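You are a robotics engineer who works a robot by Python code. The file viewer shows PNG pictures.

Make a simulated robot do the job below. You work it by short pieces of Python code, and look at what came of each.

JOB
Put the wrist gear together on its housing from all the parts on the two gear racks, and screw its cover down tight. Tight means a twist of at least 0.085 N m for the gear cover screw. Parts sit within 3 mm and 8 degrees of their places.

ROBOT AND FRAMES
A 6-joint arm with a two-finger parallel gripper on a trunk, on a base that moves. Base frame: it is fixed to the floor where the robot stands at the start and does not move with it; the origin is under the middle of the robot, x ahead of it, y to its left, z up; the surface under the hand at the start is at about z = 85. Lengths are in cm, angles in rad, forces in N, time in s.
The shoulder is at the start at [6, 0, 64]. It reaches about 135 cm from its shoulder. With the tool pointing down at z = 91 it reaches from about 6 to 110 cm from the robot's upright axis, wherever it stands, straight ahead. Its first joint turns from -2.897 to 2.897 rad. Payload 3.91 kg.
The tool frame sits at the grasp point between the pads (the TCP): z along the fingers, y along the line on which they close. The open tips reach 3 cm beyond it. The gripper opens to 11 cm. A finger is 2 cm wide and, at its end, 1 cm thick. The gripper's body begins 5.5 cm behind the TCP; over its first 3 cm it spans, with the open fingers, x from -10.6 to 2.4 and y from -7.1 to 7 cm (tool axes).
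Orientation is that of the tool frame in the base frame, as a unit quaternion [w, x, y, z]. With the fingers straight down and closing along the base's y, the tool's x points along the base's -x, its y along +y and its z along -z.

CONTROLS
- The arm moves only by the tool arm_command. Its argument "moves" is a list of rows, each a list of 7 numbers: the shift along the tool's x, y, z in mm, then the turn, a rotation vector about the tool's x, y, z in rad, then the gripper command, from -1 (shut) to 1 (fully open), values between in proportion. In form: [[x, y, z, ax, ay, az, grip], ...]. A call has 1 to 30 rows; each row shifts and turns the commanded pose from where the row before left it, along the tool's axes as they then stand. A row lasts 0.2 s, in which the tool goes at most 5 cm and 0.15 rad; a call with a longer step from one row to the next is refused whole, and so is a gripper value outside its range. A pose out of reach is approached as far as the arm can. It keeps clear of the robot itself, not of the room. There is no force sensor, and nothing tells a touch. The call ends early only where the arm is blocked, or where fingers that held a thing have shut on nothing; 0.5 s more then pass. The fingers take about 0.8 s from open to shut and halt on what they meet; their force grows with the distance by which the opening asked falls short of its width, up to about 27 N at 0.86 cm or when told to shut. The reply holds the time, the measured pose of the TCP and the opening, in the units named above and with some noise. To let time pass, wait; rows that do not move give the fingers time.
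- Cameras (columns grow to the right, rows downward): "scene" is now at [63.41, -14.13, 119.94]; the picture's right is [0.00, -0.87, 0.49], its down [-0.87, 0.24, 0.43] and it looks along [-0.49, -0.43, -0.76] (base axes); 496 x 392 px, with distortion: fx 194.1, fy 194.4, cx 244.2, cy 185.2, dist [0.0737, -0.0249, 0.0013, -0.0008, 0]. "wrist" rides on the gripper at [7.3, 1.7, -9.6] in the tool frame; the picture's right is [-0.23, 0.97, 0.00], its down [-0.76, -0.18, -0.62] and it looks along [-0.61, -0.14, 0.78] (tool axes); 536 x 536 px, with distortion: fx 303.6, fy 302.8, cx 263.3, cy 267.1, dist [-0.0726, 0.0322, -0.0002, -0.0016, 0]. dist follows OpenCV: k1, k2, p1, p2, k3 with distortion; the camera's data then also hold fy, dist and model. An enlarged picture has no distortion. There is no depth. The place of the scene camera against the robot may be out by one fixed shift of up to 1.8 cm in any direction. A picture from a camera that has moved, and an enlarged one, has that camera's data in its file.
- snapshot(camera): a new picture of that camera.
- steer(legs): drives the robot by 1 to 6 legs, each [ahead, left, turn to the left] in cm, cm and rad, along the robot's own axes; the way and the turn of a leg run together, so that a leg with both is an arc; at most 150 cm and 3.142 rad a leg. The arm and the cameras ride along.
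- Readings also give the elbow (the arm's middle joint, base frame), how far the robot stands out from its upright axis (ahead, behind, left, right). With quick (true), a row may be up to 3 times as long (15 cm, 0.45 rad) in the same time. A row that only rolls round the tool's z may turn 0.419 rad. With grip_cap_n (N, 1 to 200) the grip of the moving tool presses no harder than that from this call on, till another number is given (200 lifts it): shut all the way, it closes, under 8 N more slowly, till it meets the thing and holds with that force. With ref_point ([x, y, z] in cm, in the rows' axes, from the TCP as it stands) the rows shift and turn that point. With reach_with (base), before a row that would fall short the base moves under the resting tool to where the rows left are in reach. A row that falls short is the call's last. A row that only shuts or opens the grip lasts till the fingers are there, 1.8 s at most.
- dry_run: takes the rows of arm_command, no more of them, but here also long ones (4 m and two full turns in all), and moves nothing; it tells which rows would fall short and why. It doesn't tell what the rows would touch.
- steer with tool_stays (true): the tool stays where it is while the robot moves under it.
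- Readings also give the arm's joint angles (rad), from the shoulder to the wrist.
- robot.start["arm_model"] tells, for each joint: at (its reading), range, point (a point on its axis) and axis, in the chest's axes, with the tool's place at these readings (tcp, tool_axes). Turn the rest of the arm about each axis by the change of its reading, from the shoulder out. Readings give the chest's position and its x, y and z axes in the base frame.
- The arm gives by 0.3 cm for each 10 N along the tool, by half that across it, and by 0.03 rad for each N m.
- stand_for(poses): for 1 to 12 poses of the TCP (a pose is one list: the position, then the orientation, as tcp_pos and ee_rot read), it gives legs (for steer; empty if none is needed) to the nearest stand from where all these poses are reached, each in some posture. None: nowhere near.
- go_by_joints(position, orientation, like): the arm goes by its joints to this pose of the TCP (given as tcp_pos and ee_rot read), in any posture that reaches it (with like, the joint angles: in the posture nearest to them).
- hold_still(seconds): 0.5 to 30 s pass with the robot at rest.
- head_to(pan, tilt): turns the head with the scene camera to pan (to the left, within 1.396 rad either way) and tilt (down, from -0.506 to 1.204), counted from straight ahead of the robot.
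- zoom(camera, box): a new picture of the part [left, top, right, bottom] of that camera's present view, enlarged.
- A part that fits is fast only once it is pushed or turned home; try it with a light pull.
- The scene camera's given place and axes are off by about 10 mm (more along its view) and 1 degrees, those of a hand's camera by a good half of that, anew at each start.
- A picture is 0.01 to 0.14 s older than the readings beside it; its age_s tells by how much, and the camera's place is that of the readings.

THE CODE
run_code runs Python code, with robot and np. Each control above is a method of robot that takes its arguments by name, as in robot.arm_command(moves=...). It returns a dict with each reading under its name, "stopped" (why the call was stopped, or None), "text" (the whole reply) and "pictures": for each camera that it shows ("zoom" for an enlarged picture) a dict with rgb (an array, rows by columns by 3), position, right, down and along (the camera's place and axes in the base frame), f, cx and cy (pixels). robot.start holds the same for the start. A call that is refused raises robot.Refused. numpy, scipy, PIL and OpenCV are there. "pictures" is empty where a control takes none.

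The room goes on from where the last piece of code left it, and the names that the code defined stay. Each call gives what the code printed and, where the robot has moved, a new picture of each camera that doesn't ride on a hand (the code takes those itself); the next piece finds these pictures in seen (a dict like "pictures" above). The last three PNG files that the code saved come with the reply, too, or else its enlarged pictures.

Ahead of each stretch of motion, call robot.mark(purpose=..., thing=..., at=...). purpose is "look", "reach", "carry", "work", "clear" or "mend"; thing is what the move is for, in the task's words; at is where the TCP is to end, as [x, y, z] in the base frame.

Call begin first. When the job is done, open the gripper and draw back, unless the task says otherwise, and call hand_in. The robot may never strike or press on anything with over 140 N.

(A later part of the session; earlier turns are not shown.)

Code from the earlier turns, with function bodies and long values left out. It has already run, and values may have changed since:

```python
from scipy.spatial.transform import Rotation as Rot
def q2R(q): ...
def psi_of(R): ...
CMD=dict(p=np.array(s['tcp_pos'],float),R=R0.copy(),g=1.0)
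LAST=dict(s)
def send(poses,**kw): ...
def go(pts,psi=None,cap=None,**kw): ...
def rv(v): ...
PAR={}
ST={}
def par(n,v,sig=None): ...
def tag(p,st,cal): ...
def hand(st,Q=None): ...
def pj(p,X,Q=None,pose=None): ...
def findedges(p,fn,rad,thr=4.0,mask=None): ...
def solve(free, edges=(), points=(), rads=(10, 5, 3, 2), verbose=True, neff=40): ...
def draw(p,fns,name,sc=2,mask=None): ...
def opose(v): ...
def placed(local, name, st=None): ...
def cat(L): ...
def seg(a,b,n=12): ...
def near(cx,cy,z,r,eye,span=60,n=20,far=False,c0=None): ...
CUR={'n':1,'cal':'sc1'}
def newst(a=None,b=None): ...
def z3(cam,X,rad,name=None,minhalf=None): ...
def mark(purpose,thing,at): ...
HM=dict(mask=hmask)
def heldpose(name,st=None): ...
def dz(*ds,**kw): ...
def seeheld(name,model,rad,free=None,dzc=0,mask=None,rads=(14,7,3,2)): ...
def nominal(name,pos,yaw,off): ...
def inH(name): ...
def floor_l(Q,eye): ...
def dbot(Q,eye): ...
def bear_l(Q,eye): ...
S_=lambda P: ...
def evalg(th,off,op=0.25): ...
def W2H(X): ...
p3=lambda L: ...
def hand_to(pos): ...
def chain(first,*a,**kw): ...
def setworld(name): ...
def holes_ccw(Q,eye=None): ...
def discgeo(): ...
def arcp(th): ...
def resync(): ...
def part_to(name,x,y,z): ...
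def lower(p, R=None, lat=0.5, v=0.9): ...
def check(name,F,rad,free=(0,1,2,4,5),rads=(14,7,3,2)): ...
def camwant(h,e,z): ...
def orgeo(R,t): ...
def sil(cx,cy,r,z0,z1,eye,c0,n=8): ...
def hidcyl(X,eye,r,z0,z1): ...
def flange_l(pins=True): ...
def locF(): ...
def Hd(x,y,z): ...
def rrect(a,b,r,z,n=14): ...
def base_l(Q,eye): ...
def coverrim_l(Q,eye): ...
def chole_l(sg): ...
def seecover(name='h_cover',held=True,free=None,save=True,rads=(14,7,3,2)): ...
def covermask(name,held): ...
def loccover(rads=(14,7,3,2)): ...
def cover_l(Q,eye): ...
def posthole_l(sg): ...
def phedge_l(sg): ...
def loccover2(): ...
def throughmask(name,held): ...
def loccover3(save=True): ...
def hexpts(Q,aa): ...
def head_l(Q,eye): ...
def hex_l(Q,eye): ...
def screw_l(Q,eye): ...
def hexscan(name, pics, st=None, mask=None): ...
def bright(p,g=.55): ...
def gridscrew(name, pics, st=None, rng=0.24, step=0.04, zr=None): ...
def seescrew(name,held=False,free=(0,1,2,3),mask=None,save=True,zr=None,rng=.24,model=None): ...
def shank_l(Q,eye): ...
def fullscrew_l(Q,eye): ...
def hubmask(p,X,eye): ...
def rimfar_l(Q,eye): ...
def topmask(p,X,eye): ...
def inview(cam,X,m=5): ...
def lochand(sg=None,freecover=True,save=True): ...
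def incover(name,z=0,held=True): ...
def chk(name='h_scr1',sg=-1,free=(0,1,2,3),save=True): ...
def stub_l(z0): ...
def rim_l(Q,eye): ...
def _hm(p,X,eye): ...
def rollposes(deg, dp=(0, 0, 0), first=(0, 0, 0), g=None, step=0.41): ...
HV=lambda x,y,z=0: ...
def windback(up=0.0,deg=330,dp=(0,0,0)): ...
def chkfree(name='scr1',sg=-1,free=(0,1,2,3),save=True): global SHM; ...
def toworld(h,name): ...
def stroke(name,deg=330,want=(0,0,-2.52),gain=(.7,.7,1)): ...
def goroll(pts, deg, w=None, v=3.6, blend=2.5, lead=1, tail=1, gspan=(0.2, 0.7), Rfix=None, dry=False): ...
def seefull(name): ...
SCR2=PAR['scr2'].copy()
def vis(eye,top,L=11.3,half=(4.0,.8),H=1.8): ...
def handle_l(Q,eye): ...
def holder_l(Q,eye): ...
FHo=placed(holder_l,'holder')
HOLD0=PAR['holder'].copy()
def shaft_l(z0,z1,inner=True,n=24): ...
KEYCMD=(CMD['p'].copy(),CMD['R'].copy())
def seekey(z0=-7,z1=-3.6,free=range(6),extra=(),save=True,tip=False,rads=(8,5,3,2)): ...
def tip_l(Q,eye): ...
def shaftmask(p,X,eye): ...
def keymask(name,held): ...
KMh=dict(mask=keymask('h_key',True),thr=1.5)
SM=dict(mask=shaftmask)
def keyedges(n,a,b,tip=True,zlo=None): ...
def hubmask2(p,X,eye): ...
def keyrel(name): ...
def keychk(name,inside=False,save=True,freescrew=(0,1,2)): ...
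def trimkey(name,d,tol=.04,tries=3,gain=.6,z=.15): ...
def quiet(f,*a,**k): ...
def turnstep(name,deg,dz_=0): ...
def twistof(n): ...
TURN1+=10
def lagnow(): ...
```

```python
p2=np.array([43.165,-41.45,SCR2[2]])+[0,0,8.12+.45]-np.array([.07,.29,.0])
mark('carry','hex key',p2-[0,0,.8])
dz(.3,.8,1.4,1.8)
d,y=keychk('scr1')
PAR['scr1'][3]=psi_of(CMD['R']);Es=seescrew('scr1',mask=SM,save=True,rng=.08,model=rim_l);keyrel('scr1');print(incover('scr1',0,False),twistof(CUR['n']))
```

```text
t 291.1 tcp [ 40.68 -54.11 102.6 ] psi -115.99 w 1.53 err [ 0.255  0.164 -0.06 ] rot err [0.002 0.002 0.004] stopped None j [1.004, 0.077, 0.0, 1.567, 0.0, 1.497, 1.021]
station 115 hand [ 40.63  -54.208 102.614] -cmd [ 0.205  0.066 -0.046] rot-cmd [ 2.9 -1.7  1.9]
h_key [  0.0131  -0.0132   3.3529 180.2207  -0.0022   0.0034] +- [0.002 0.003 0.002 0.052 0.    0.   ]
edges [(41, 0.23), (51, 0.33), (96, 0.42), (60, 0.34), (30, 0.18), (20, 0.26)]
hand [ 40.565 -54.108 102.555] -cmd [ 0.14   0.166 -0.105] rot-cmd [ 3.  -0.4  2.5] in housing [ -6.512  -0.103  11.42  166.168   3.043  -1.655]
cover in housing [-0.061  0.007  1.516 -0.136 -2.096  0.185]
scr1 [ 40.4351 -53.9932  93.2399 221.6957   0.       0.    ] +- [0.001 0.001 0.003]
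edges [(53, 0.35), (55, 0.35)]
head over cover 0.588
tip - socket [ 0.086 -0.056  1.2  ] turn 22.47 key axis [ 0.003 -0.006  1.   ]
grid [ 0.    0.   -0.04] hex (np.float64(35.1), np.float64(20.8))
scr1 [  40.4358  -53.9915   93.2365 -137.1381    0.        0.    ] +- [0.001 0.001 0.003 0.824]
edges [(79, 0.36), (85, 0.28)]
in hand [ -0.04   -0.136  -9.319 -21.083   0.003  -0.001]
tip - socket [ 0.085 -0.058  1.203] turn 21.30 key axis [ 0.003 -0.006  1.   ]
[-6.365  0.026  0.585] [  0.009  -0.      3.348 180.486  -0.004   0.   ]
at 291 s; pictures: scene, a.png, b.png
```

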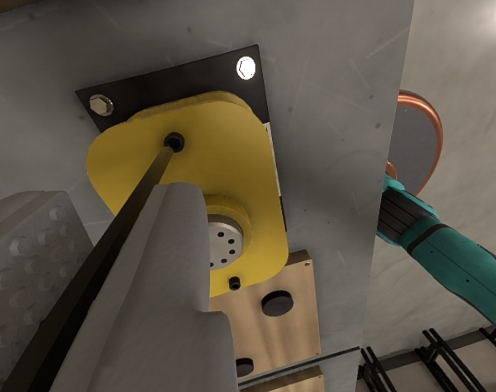

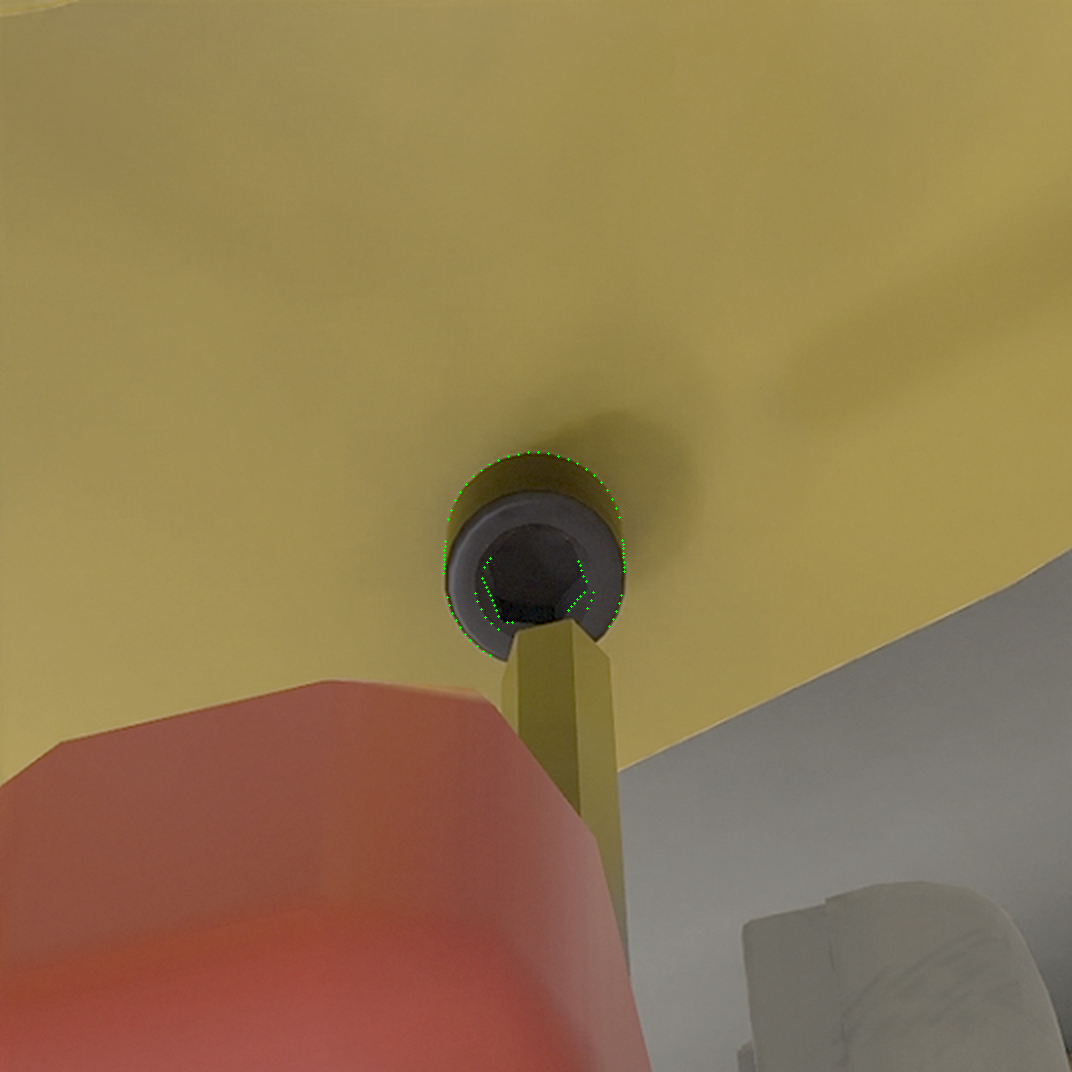

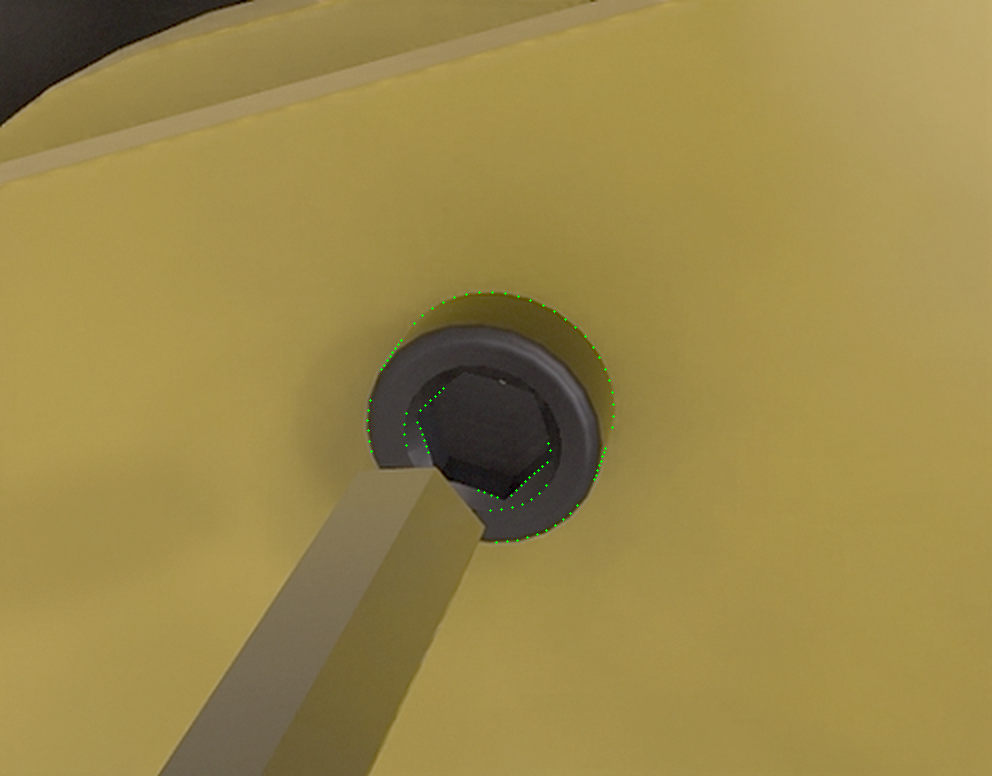

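```python
def headgap(n,name,sg):
    a,b=ST[n]['kz'];par('tc',PAR['cover']);par('ts',PAR[name])
    F=placed(lambda Q,eye:cat([seg([sg*7.7955,-2.3,0],[sg*7.7955,2.3,0],60)]),'tc');Fh=placed(head_l,'ts');M=dict(mask=shaftmask,thr=1.5)
    solve([('ts',[0,1,2])],[(a,Fh,SM),(b,Fh,SM)],rads=(12,8,4,2),verbose=False)
    O=solve([('tc',[1,2,3])],[(a,F,M),(b,F,M)],rads=(10,6,3,2),verbose=False)
    R,t=opose(PAR['tc']);return round(PAR['ts'][2]-(t+R@[sg*7.8,0,0])[2],3),[int(o['ok'].sum()) for o in O]
for n in range(101,CUR['n']+1): print(n,round(psi_of(ST[n]['cR']),1),headgap(n,'scr1',-1))
```

```text
101 100.8 (np.float64(0.649), [60, 48])
102 100.8 (np.float64(0.653), [60, 48])
103 100.8 (np.float64(0.653), [60, 48])
104 100.8 (np.float64(0.651), [60, 48])
105 10.8 (np.float64(0.774), [33, 57])
106 -24.2 (np.float64(0.646), [19, 45])
107 -44.2 (np.float64(0.635), [9, 28])
108 -59.2 (np.float64(0.626), [9, 33])
109 -74.2 (np.float64(0.638), [8, 19])
110 -89.2 (np.float64(0.621), [8, 30])
111 -104.2 (np.float64(-13.851), [0, 0])
112 -110.2 (np.float64(0.799), [32, 13])
113 -120.2 (np.float64(0.633), [36, 15])
114 -116.2 (np.float64(0.773), [35, 12])
115 -116.2 (np.float64(0.629), [33, 23])
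at 291 s; pictures: none, as the robot has not moved
```

```python
def facets(pics,name,Ns=(16,18,20,22,24,28,32),mask=None):
    mask=mask or SM;par('ts',PAR[name]);PAR['ts'][3]=0;Fh=placed(head_l,'ts');solve([('ts',[0,1,2])],[(p,Fh,mask) for p in pics],rads=(12,8,4,2),verbose=False)
    A=[];Rr=[]
    for p in pics:
        for loc in (lambda Q,eye:near(0,0,-.018,.48,eye,span=80,n=160,far=True),lambda Q,eye:near(0,0,-.6026,.4917,eye,span=70,n=140)):
            F=placed(loc,'ts');o=findedges(p,F,2,**mask);ok=o['ok']
            if ok.sum()<25: continue
            X=F(PAR,o['eye'])[0][ok];c=PAR['ts'][:3];N=(X-c)*[1,1,0];an=np.arctan2(N[:,1],N[:,0]);N/=np.linalg.norm(N,axis=1,keepdims=True)
            s=((pj(p,X+.01*N)-pj(p,X))*o['n']).sum(1)/.01;r=((o['e']-pj(p,X))*o['n']).sum(1)/s
            B=np.c_[np.ones(len(an)),np.cos(an),np.sin(an),np.cos(2*an),np.sin(2*an)];r=r-B@np.linalg.lstsq(B,r,rcond=None)[0];A.append(an);Rr.append(r.clip(-.006,.006))
    A=np.concatenate(A);Rr=np.concatenate(Rr)
    return {N:(round(abs((Rr*np.exp(1j*N*A)).mean())*2e4),round(np.degrees(np.angle((Rr*np.exp(1j*N*A)).mean()))/N%(360/N),1)) for N in Ns}
print(facets(ST[101]['kz'],'scr1'));print(facets(ST[115]['kz'],'scr1'))
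```

```text
{16: (3, np.float64(5.2)), 18: (3, np.float64(4.3)), 20: (3, np.float64(5.1)), 22: (4, np.float64(7.3)), 24: (11, np.float64(10.5)), 28: (0, np.float64(2.4)), 32: (2, np.float64(1.3))}
{16: (1, np.float64(21.0)), 18: (1, np.float64(15.1)), 20: (3, np.float64(16.7)), 22: (4, np.float64(9.4)), 24: (13, np.float64(12.1)), 28: (2, np.float64(8.8)), 32: (2, np.float64(4.1))}
at 291 s; pictures: none, as the robot has not moved
```

```python
for n in range(101,CUR['n']+1):
    f=facets(ST[n]['kz'],'scr1',(24,))[24];ps=psi_of(hand(n)[0]);print(n,round(ps,1),f,'facet-key %.1f'%((f[1]-ps)%15))
```

```text
101 100.8 (11, np.float64(10.5)) facet-key 14.7
102 100.8 (11, np.float64(10.5)) facet-key 14.7
103 100.8 (11, np.float64(10.7)) facet-key 14.9
104 100.8 (10, np.float64(10.8)) facet-key 15.0
105 11.2 (11, np.float64(8.3)) facet-key 12.1
106 -24.0 (15, np.float64(4.8)) facet-key 13.8
107 -44.1 (13, np.float64(14.1)) facet-key 13.2
108 -59.0 (12, np.float64(14.3)) facet-key 13.3
109 -74.1 (15, np.float64(7.6)) facet-key 6.7
110 -88.9 (14, np.float64(11.5)) facet-key 10.4
111 -103.3 (15, np.float64(12.1)) facet-key 10.4
112 -109.4 (13, np.float64(6.5)) facet-key 10.9
113 -119.1 (15, np.float64(12.3)) facet-key 11.4
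114 -116.2 (14, np.float64(12.0)) facet-key 8.2
115 -116.1 (13, np.float64(12.1)) facet-key 8.2
at 291 s; pictures: none, as the robot has not moved
```

```python
SCR1T=PAR['scr1'].copy()
c=CMD['p'].copy();d=-((103.9-psi_of(CMD['R']))%360);print(d,p2)
goroll([[c[0],c[1],104.2],[p2[0],p2[1],104.2],p2],d,blend=2.2,lead=0,tail=1)
par('scr2',SCR2);PAR['scr2'][4:]=0;PAR['scr2'][:2]=[43.165,-41.45]
d,y=keychk('scr2');print(twistof(CUR['n']))
```

```text
-220.10000000000002 [ 43.095 -41.74  101.874]
t 297.0 tcp [ 43.17 -41.66 101.89] psi 103.65 w 1.53 err [0.075 0.08  0.016] rot err [ 0.    -0.    -0.004] stopped None j [0.843, -0.065, 0.0, 1.737, -0.002, 1.471, -2.653]
station 116 hand [ 43.225 -41.607 101.909] -cmd [0.13  0.133 0.035] rot-cmd [ 0.5  1.5 -1.5]
h_key [  0.0133  -0.0129   3.3506 180.1922  -0.0017   0.0035] +- [0.002 0.003 0.002 0.053 0.    0.   ]
edges [(41, 0.21), (48, 0.15), (96, 0.17), (91, 0.49), (30, 0.1), (20, 0.13)]
hand [ 43.217 -41.553 101.907] -cmd [0.122 0.187 0.033] rot-cmd [ 3.1  1.  -0.3] in housing [ 6.32  -0.035 10.773 26.103  4.459 -1.456]
cover in housing [-0.032 -0.038  1.516  0.259 -2.096  0.185]
scr2 [ 43.17   -41.4641  93.2779 -46.0874   0.       0.    ] +- [0.001 0.001 0.002]
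edges [(51, 0.36), (55, 0.32)]
head over cover 0.629
tip - socket [ 0.052 -0.087  0.512] turn -29.84 key axis [0.002 0.001 1.   ]
[  0.008   0.013   3.348 180.437  -0.004   0.   ]
at 297 s; pictures: scene, a.png, b.png
```

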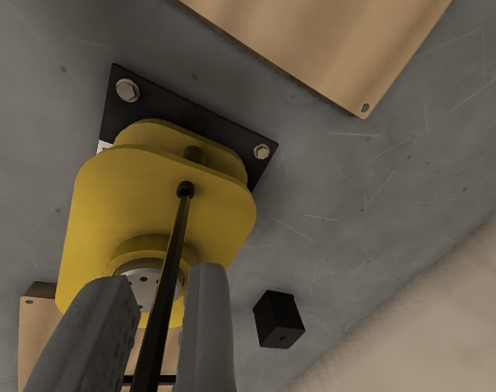

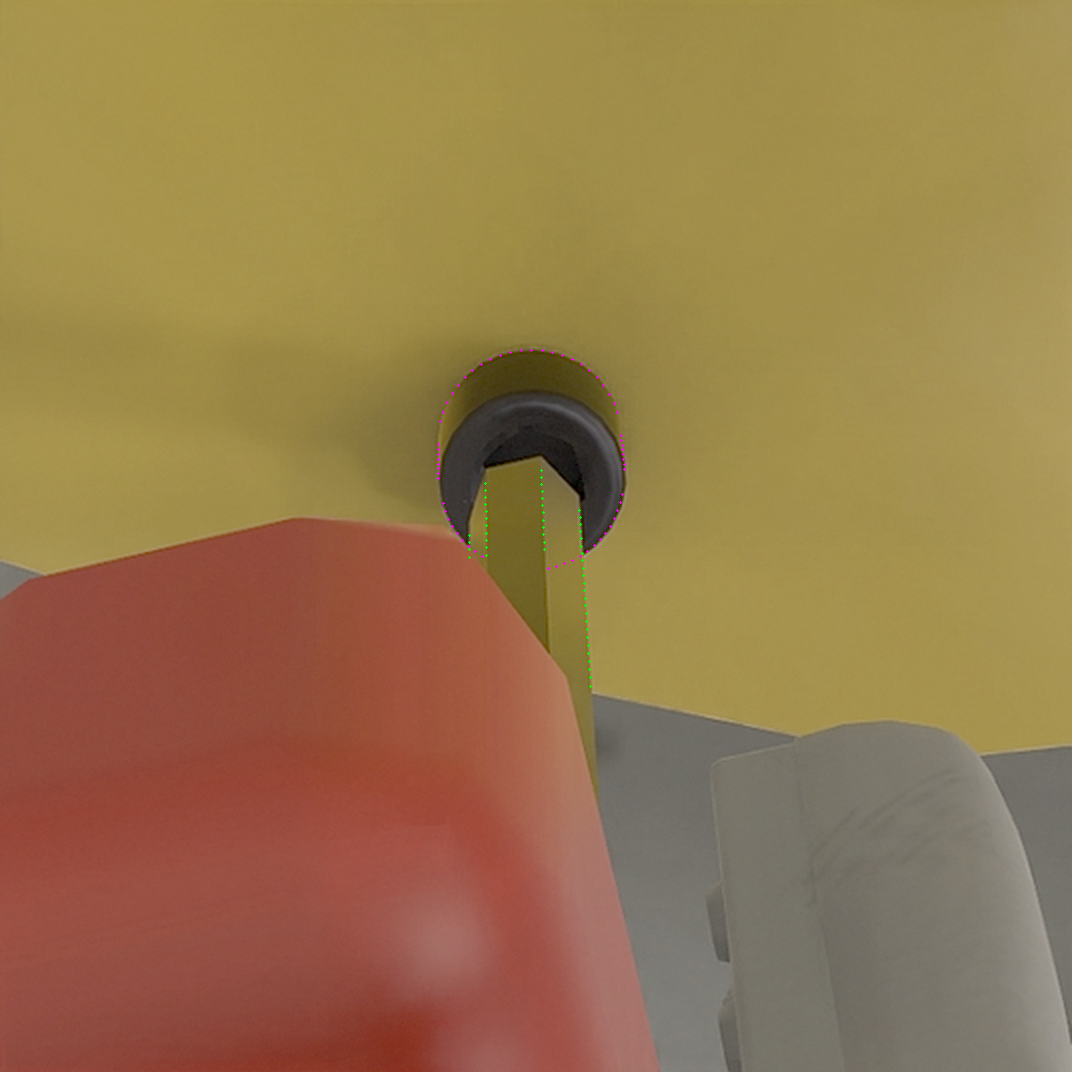

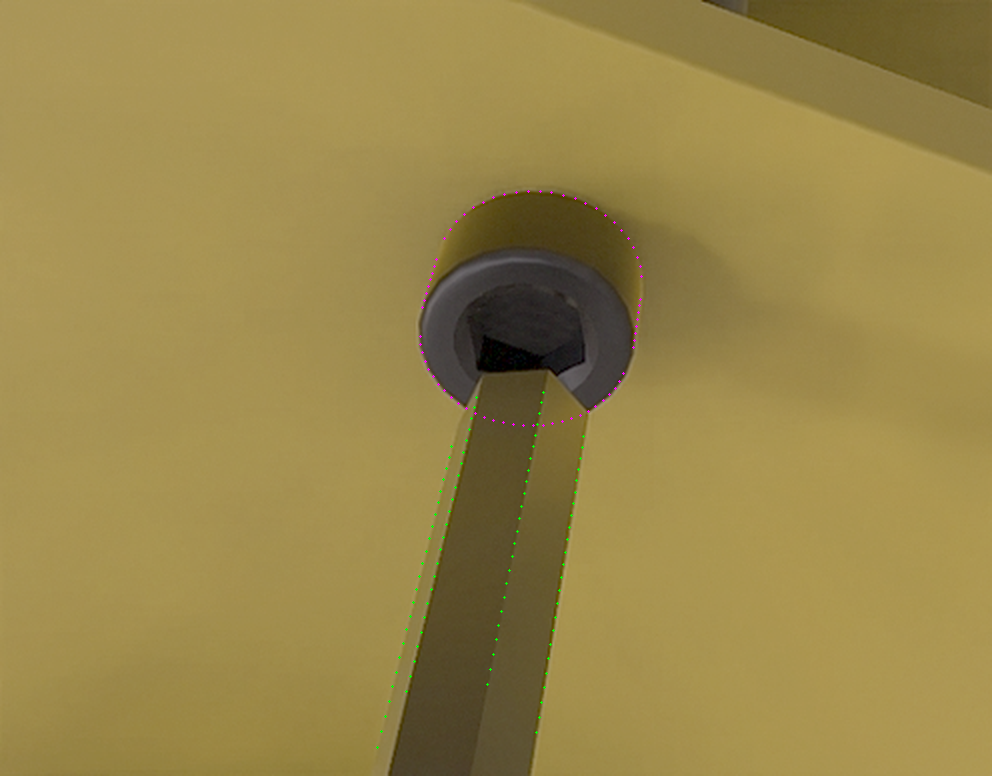

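```python
c=CMD['p']-np.array([d[0],d[1],0])*.75
send([(c+[0,0,-z],CMD['R'],CMD['g']) for z in (.1,.3)])
d,y=keychk('scr2')
if np.linalg.norm(d[:2])<.11:
    c=CMD['p']-np.array([d[0],d[1],0])*.85;h=d[2]+.32+.15
    send([(c+[0,0,-h*f],CMD['R'],CMD['g']) for f in (.05,.4,.75,1)])
    d,y=keychk('scr2',inside=True)
```

```text
t 297.9 tcp [ 43.16 -41.73 101.52] psi 103.65 w 1.53 err [ 0.104 -0.055 -0.054] rot err [ 0.003  0.003 -0.004] stopped None j [0.843, -0.065, 0.0, 1.742, -0.003, 1.466, -2.651]
station 117 hand [ 43.204 -41.476 101.552] -cmd [ 0.148  0.199 -0.022] rot-cmd [-0.4  3.1 -3.6]
h_key [  0.0107   0.0142   3.3567 180.5989  -0.0038   0.0034] +- [0.002 0.002 0.002 0.05  0.    0.   ]
edges [(41, 0.19), (52, 0.11), (96, 0.15), (94, 0.32), (30, 0.07), (20, 0.18)]
hand [ 43.215 -41.487 101.57 ] -cmd [ 0.159  0.188 -0.004] rot-cmd [ 2.5  2.4 -0.8] in housing [ 6.384 -0.02  10.436 26.08   5.698 -0.532]
cover in housing [-0.015 -0.025  1.516  0.144 -2.096  0.185]
scr2 [ 43.1671 -41.4495  93.2705 -46.0874   0.       0.    ] +- [0.001 0.001 0.002]
edges [(50, 0.28), (54, 0.3)]
head over cover 0.621
tip - socket [ 0.039 -0.043  0.189] turn -29.46 key axis [0.001 0.001 1.   ]
t 299.0 tcp [ 43.13 -41.61 101.07] psi 103.65 w 1.53 err [0.107 0.028 0.155] rot err [-0.002 -0.001 -0.004] stopped None j [0.841, -0.068, 0.0, 1.752, -0.003, 1.454, -2.649]
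station 118 hand [ 43.169 -41.465 101.049] -cmd [0.146 0.173 0.134] rot-cmd [-3.4 -1.2 -4. ]
h_key [  0.0151   0.0078   3.3445 180.4871  -0.003    0.0041] +- [0.002 0.003 0.005 0.058 0.    0.001]
edges [(41, 0.27), (36, 0.15), (96, 0.13), (93, 0.39)]
hand [ 43.139 -41.419 101.077] -cmd [0.117 0.219 0.162] rot-cmd [ 0.6 -0.7 -0.5] in housing [ 6.435  0.068  9.943 26.096  2.252  0.625]
cover in housing [-0.02  -0.013  1.516  0.192 -2.096  0.185]
scr2 [ 43.1443 -41.4499  93.2729 -46.0874   0.       0.    ] +- [0.001 0.001 0.002]
edges [(44, 0.34), (53, 0.37)]
head over cover 0.624
tip - socket [ 0.01   0.005 -0.319] turn -29.55 key axis [-0.002  0.003  1.   ]
at 299 s; pictures: scene, a.png, b.png
```

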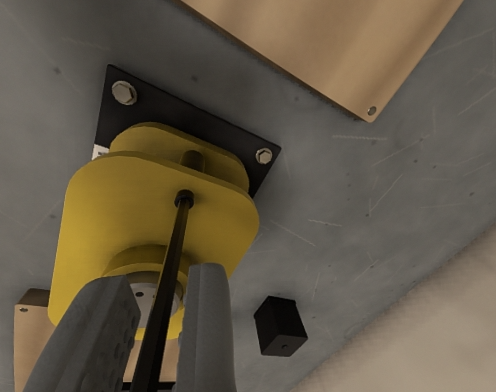

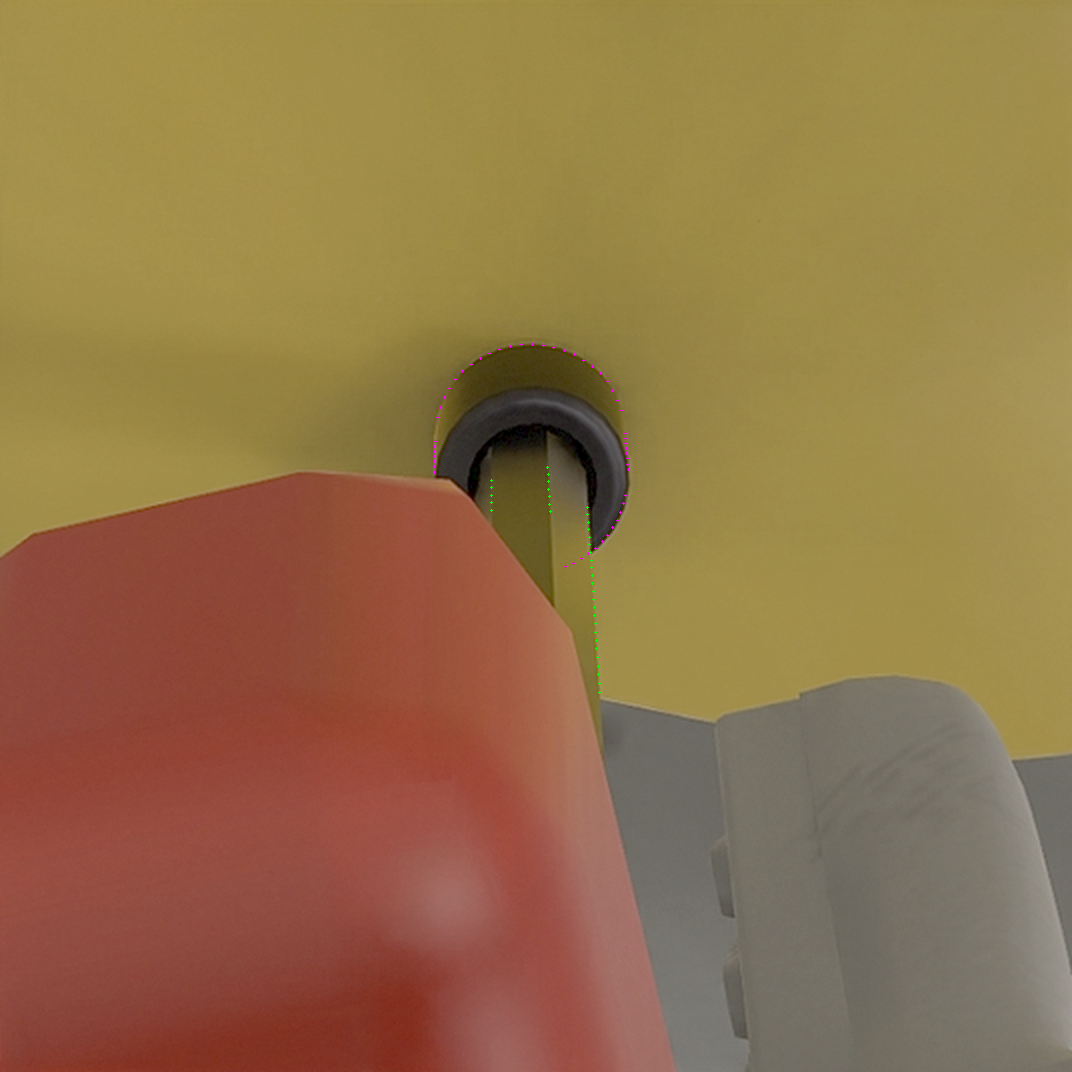

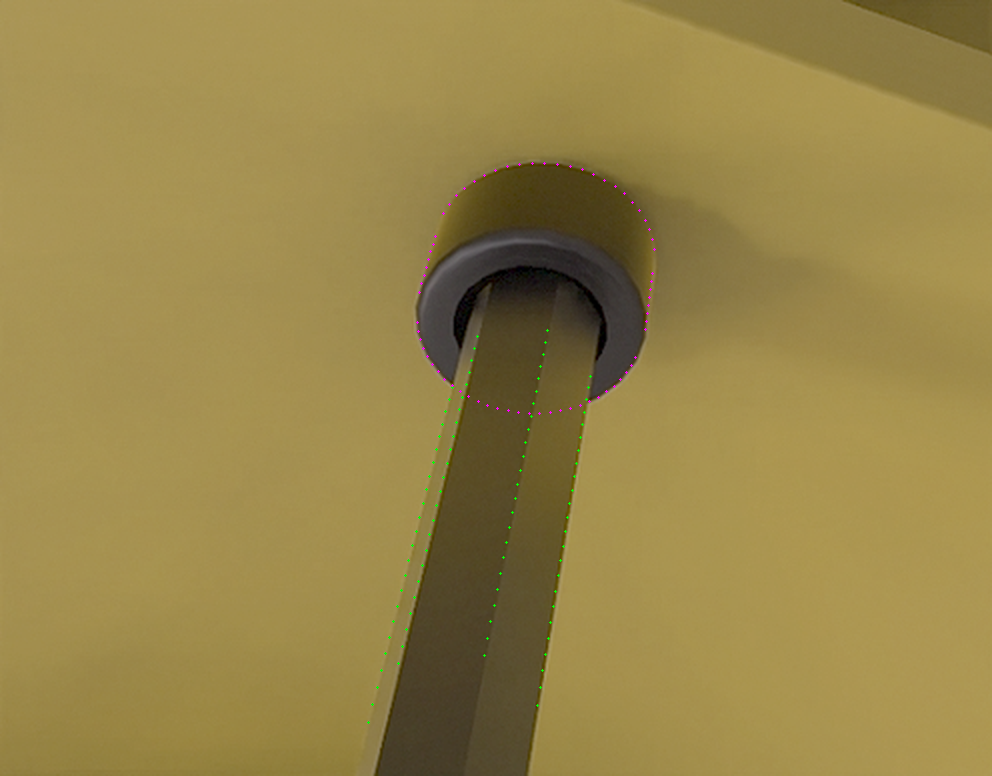

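```python
mark('work','second cover screw',CMD['p'])
def fk(name):
    n=CUR['n'];f=facets(ST[n]['kz'],name,(24,))[24];ps=psi_of(hand(n)[0]);print('   facet',f,'facet-key %.1f'%((f[1]-ps)%15),'twist %.2f'%twistof(n)[3])
fk('scr2');TURN2=0
for i,deg in enumerate((130,20,15,12,12,12,12,12)):
    tw=turnstep('scr2',deg,-.04 if i==0 else 0);TURN2+=deg;fk('scr2')
    if lagnow()>11 or LAST['stopped'] or LAST['grip_width']>1.58: break
print(TURN2)
```

```text
facet (13, np.float64(14.1)) facet-key 0.2 twist 180.38
psi -26.1 twist 0.39 w 1.53 lag 7.8/7.3 head 0.613 tip [ 0.011 -0.011 -0.331] press 0.21 j7 -0.393 None [ 0.015  0.003 -0.003  0.002]
   facet (15, np.float64(14.4)) facet-key 10.1 twist 180.53
psi -46.1 twist 0.23 w 1.53 lag 11.6/17.7 head 0.607 tip [-0.006 -0.001 -0.322] press 0.22 j7 -0.052 None [ 0.011 -0.011 -0.001  0.002]
   facet (13, np.float64(11.0)) facet-key 11.1 twist 180.45
150
at 303 s; pictures: scene, a.png, b.png
```

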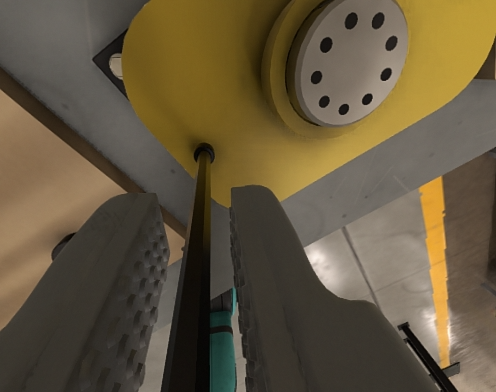

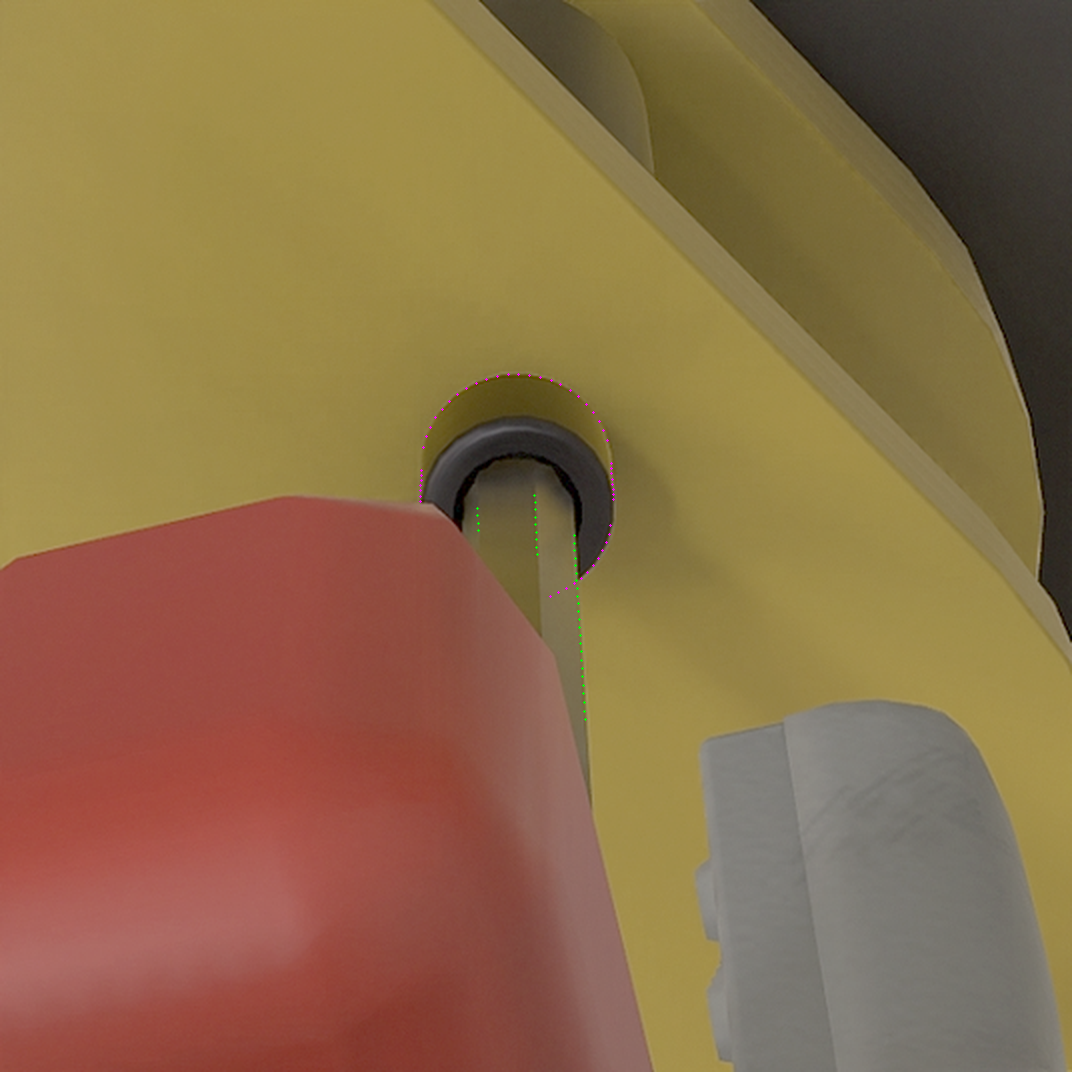

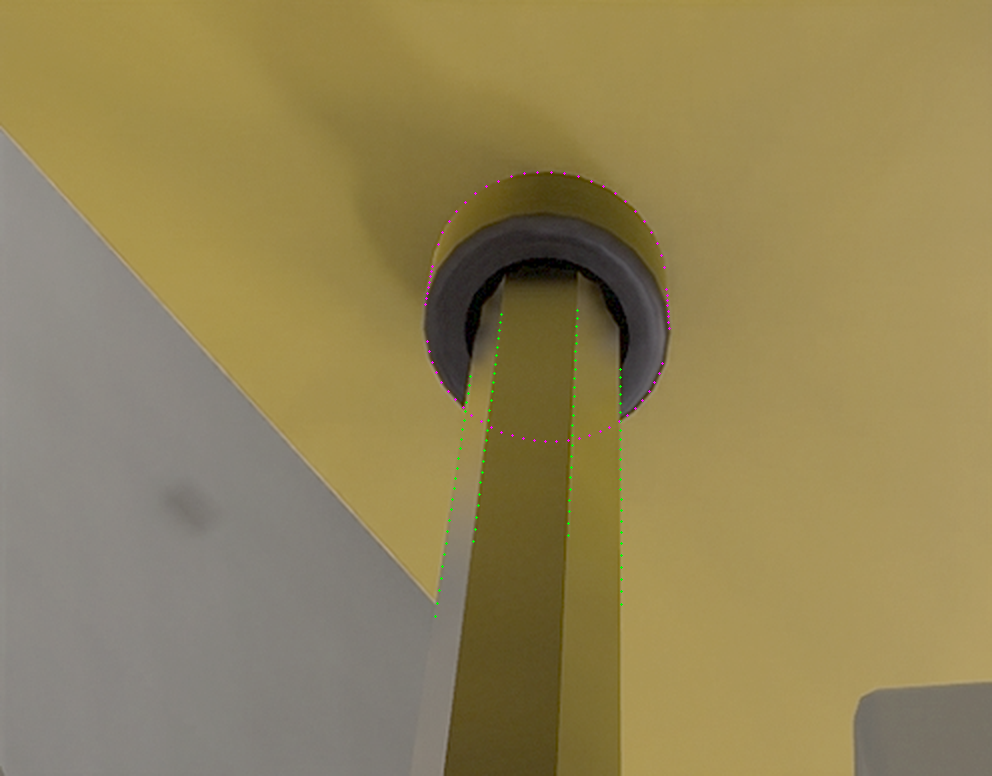

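```python
tw=turnstep('scr2',14);TURN2+=14;fk('scr2')
```

```text
psi -60.1 twist 0.26 w 1.53 lag 17.8/19.9 head 0.637 tip [-0.016  0.052 -0.327] press 0.25 j7 0.187 None [ 0.013 -0.016  0.001  0.007]
   facet (15, np.float64(12.1)) facet-key 11.1 twist 180.65
at 304 s; pictures: scene, a.png, b.png
```

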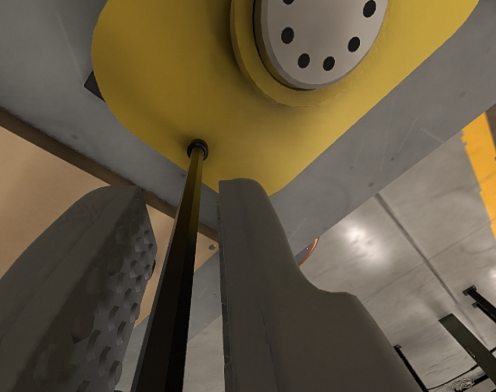

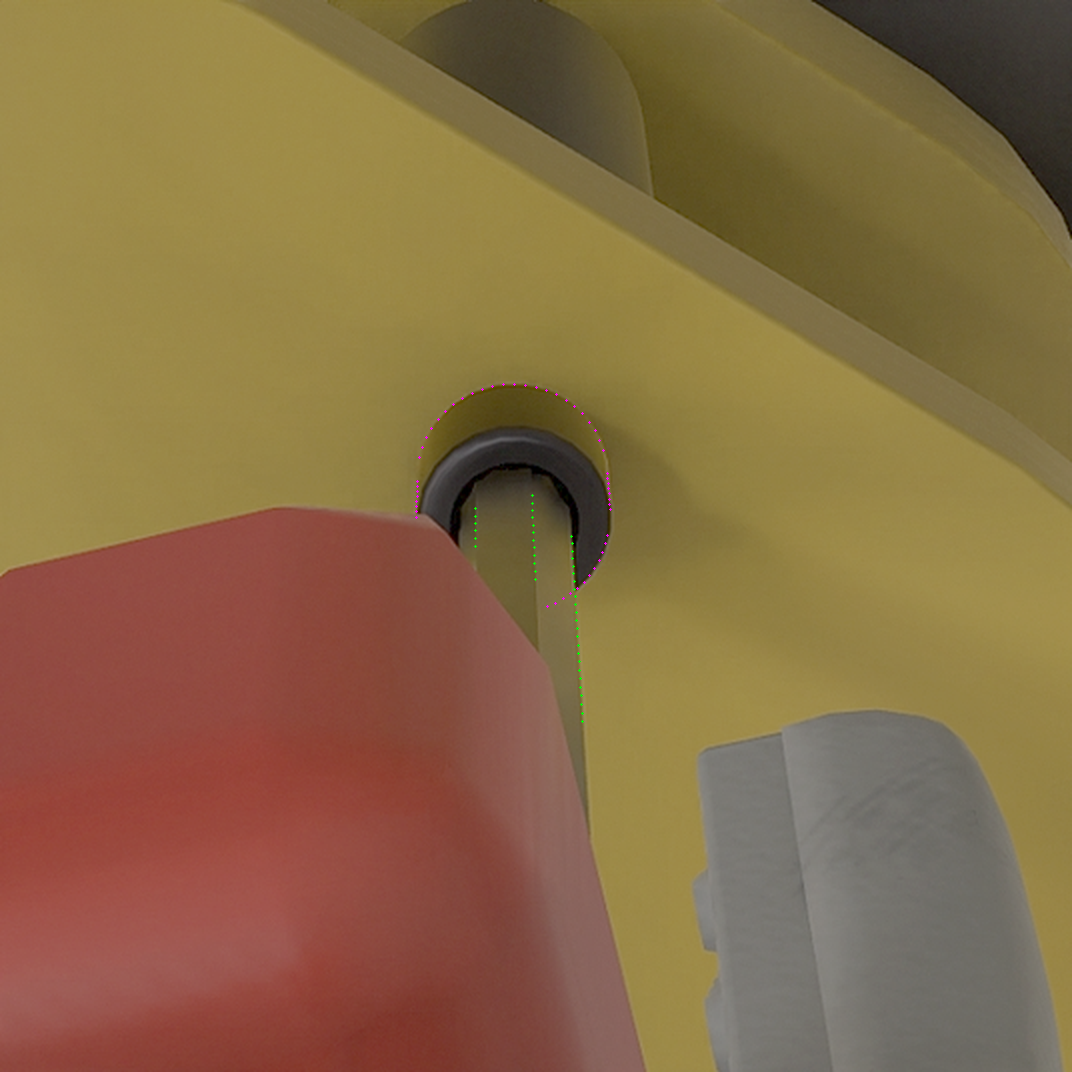

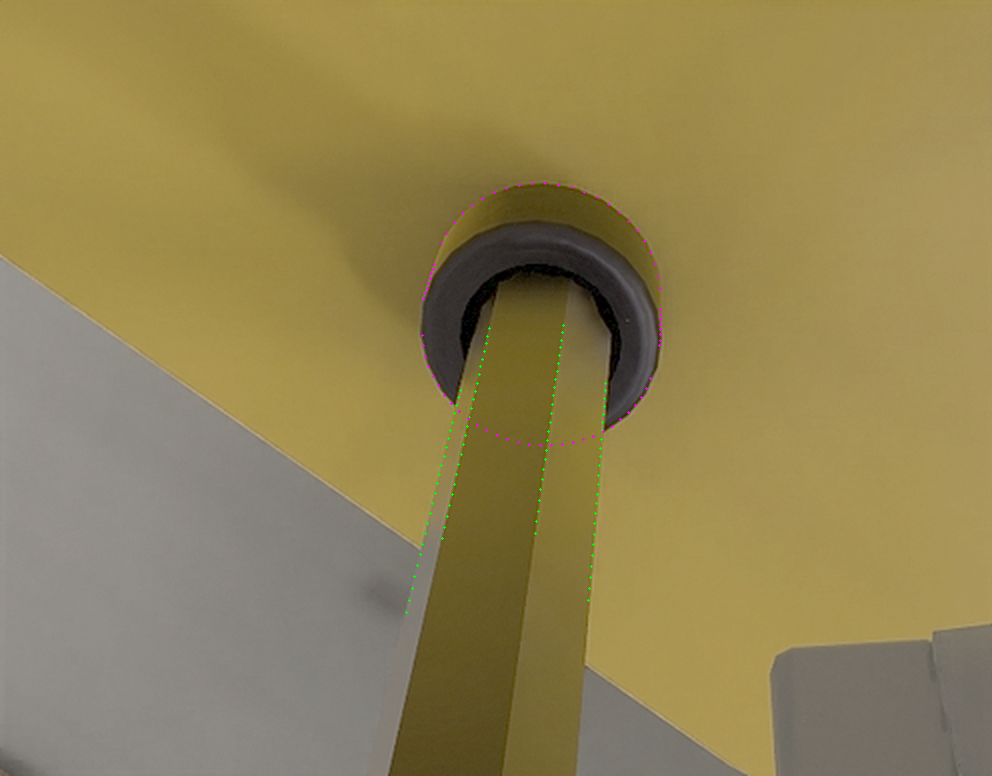

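```python
quiet(send,[(CMD['p']+[0,0,.05],CMD['R']@rv([0,0,-np.radians(6)]),CMD['g'])]);print('lag',lagnow())
ph=KEYCMD[0]+[0,0,4.29+.55]
mark('carry','hex key',KEYCMD[0])
dz(.3,.8,1.4,1.8)
d,y=quiet(keychk,'scr2');print(d,PAR['h_key']);fk('scr2');print('head',incover('scr2',0,False))
if d[2]>.8:
    c=CMD['p'].copy()
    go([[c[0],c[1],104.6],[ph[0],ph[1],104.6],ph],R=KEYCMD[1],v=3.6,blend=3.5,rspan=(.05,.85))
    newst();a=z3('wrist',HOLD0[:3],3.6);b=z3('scene',HOLD0[:3],3.6);draw(bright(a,.45),[FHo],'a.png');draw(bright(b,.45),[FHo],'b.png')
```

```text
lag -0.9622762998213975
t 305.9 tcp [ 43.2  -41.6  102.62] psi -54.00 w 1.53 err [ 0.177  0.038 -0.06 ] rot err [-0.    -0.005  0.002] stopped None j [0.843, -0.07, 0.0, 1.728, 0.002, 1.48, 0.098]
[-0.038  0.112  1.201] [  0.011  -0.01    3.356 180.436  -0.001   0.002]
   facet (16, np.float64(12.0)) facet-key 5.9 twist 180.66
head [6.441 0.043 0.617]
t 309.0 tcp [ 58.59 -64.92  98.63] psi -102.34 w 1.53 err [ 0.068  0.007 -0.142] rot err [ 0.004  0.002 -0.002] stopped None j [0.89, 0.417, 0.0, 1.176, 0.0, 1.55, 0.894]
station 123 hand [ 58.499 -64.826  98.794] -cmd [-0.023  0.101  0.022] rot-cmd [5.1 1.2 0.6]
at 309 s; pictures: scene, a.png, b.png
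```

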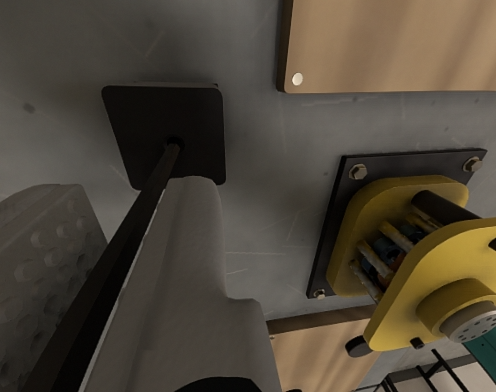

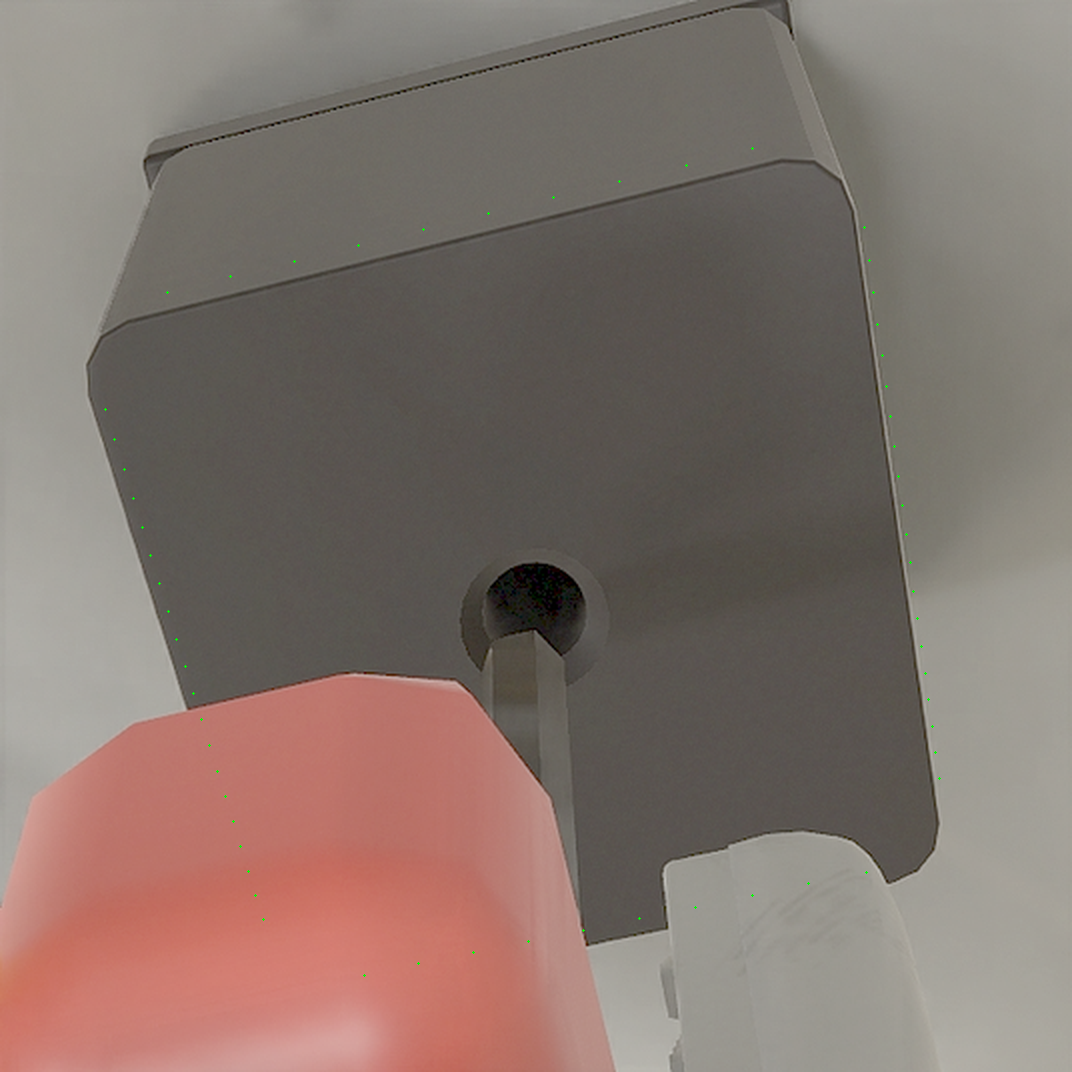

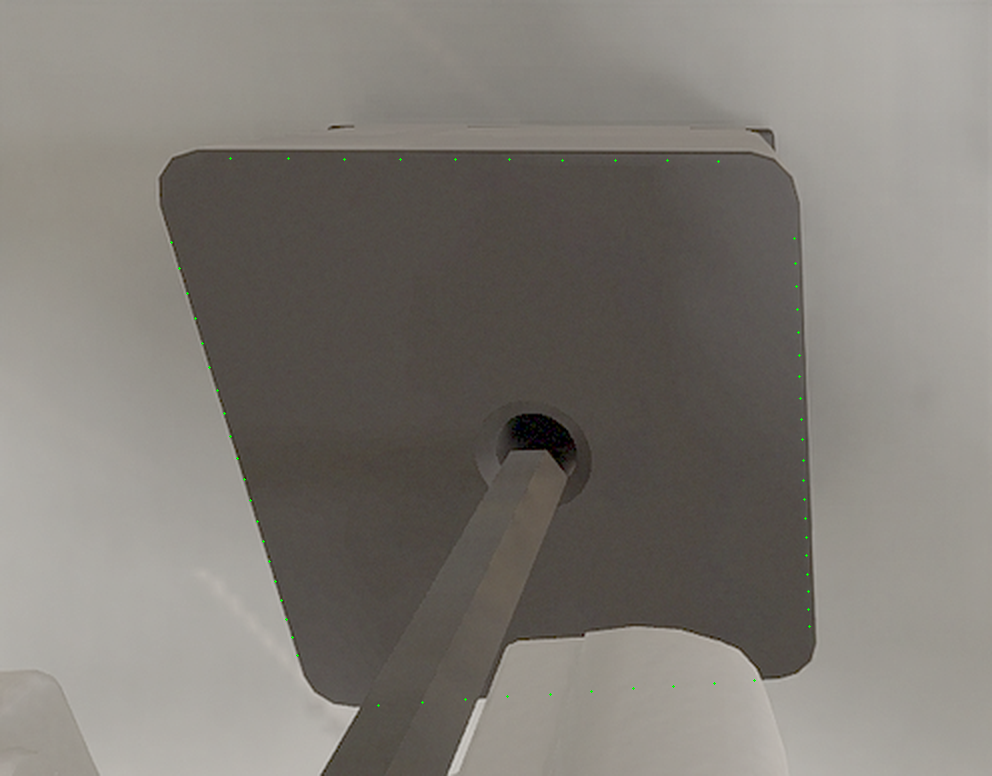

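```python
def holdchk(a,b,rads=(16,8,4,2)):
    n=CUR['n'];solve([('st%d'%n,[0,1,2])],[(a,FHo,SM),(b,FHo,SM)],rads=rads)
    R,t=heldpose('h_key');d=t+R@[0,0,-PAR['dsf'][2]]-HOLD0[:3];print('tip - hole',d,'hand-cmd',hand(n)[1]-CMD['p']);return d
E=keyedges(CUR['n'],a,b);solve(['h_key'],E,rads=(5,3,2))
d=holdchk(a,b)
if np.linalg.norm(d[:2])<.2:
    p=CMD['p']-np.array([d[0]*.8,d[1]*.8,d[2]+4.27]);lower(p,v=1.1,lat=.2)
    newst();E=seekey(save=False);a=z3('wrist',HOLD0[:3],4);d=holdchk(a,CUR['scene'],rads=(10,5,3));draw(bright(a),[FHo],'a.png')
```

```text
h_key [  0.0128  -0.011    3.3545 180.4041  -0.0006   0.0015] +- [0.002 0.003 0.003 0.051 0.    0.   ]
edges [(41, 0.19), (55, 0.13), (71, 0.11), (49, 0.3), (30, 0.09), (20, 0.05)]
st123 [ 0.0673  0.0567 -0.1277  0.      0.      0.    ] +- [0.001 0.002 0.004]
edges [(40, 0.23), (50, 0.13)]
tip - hole [-0.102 -0.008  0.736] hand-cmd [ 0.045  0.158 -0.106]
t 310.9 tcp [ 58.81 -64.82  93.79] psi -102.34 w 1.53 err [0.206 0.1   0.024] rot err [ 0.004  0.002 -0.002] stopped None j [0.888, 0.417, 0.0, 1.265, -0.002, 1.459, 0.895]
station 124 hand [ 58.669 -64.795  93.814] -cmd [0.065 0.125 0.048] rot-cmd [5.2 1.3 0.7]
h_key [  0.0125  -0.0185   3.3509 180.2406   0.0031   0.005 ] +- [0.002 0.003 0.005 0.045 0.001 0.002]
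edges [(41, 0.17), (41, 0.44), (40, 0.15), (45, 0.26)]
st124 [ 0.0681  0.0771 -0.1448  0.      0.      0.    ] +- [0.002 0.003 0.007]
edges [(28, 0.25), (36, 0.38)]
tip - hole [ 0.11   0.076 -4.265] hand-cmd [ 0.133  0.202 -0.097]
at 311 s; pictures: scene, a.png
```

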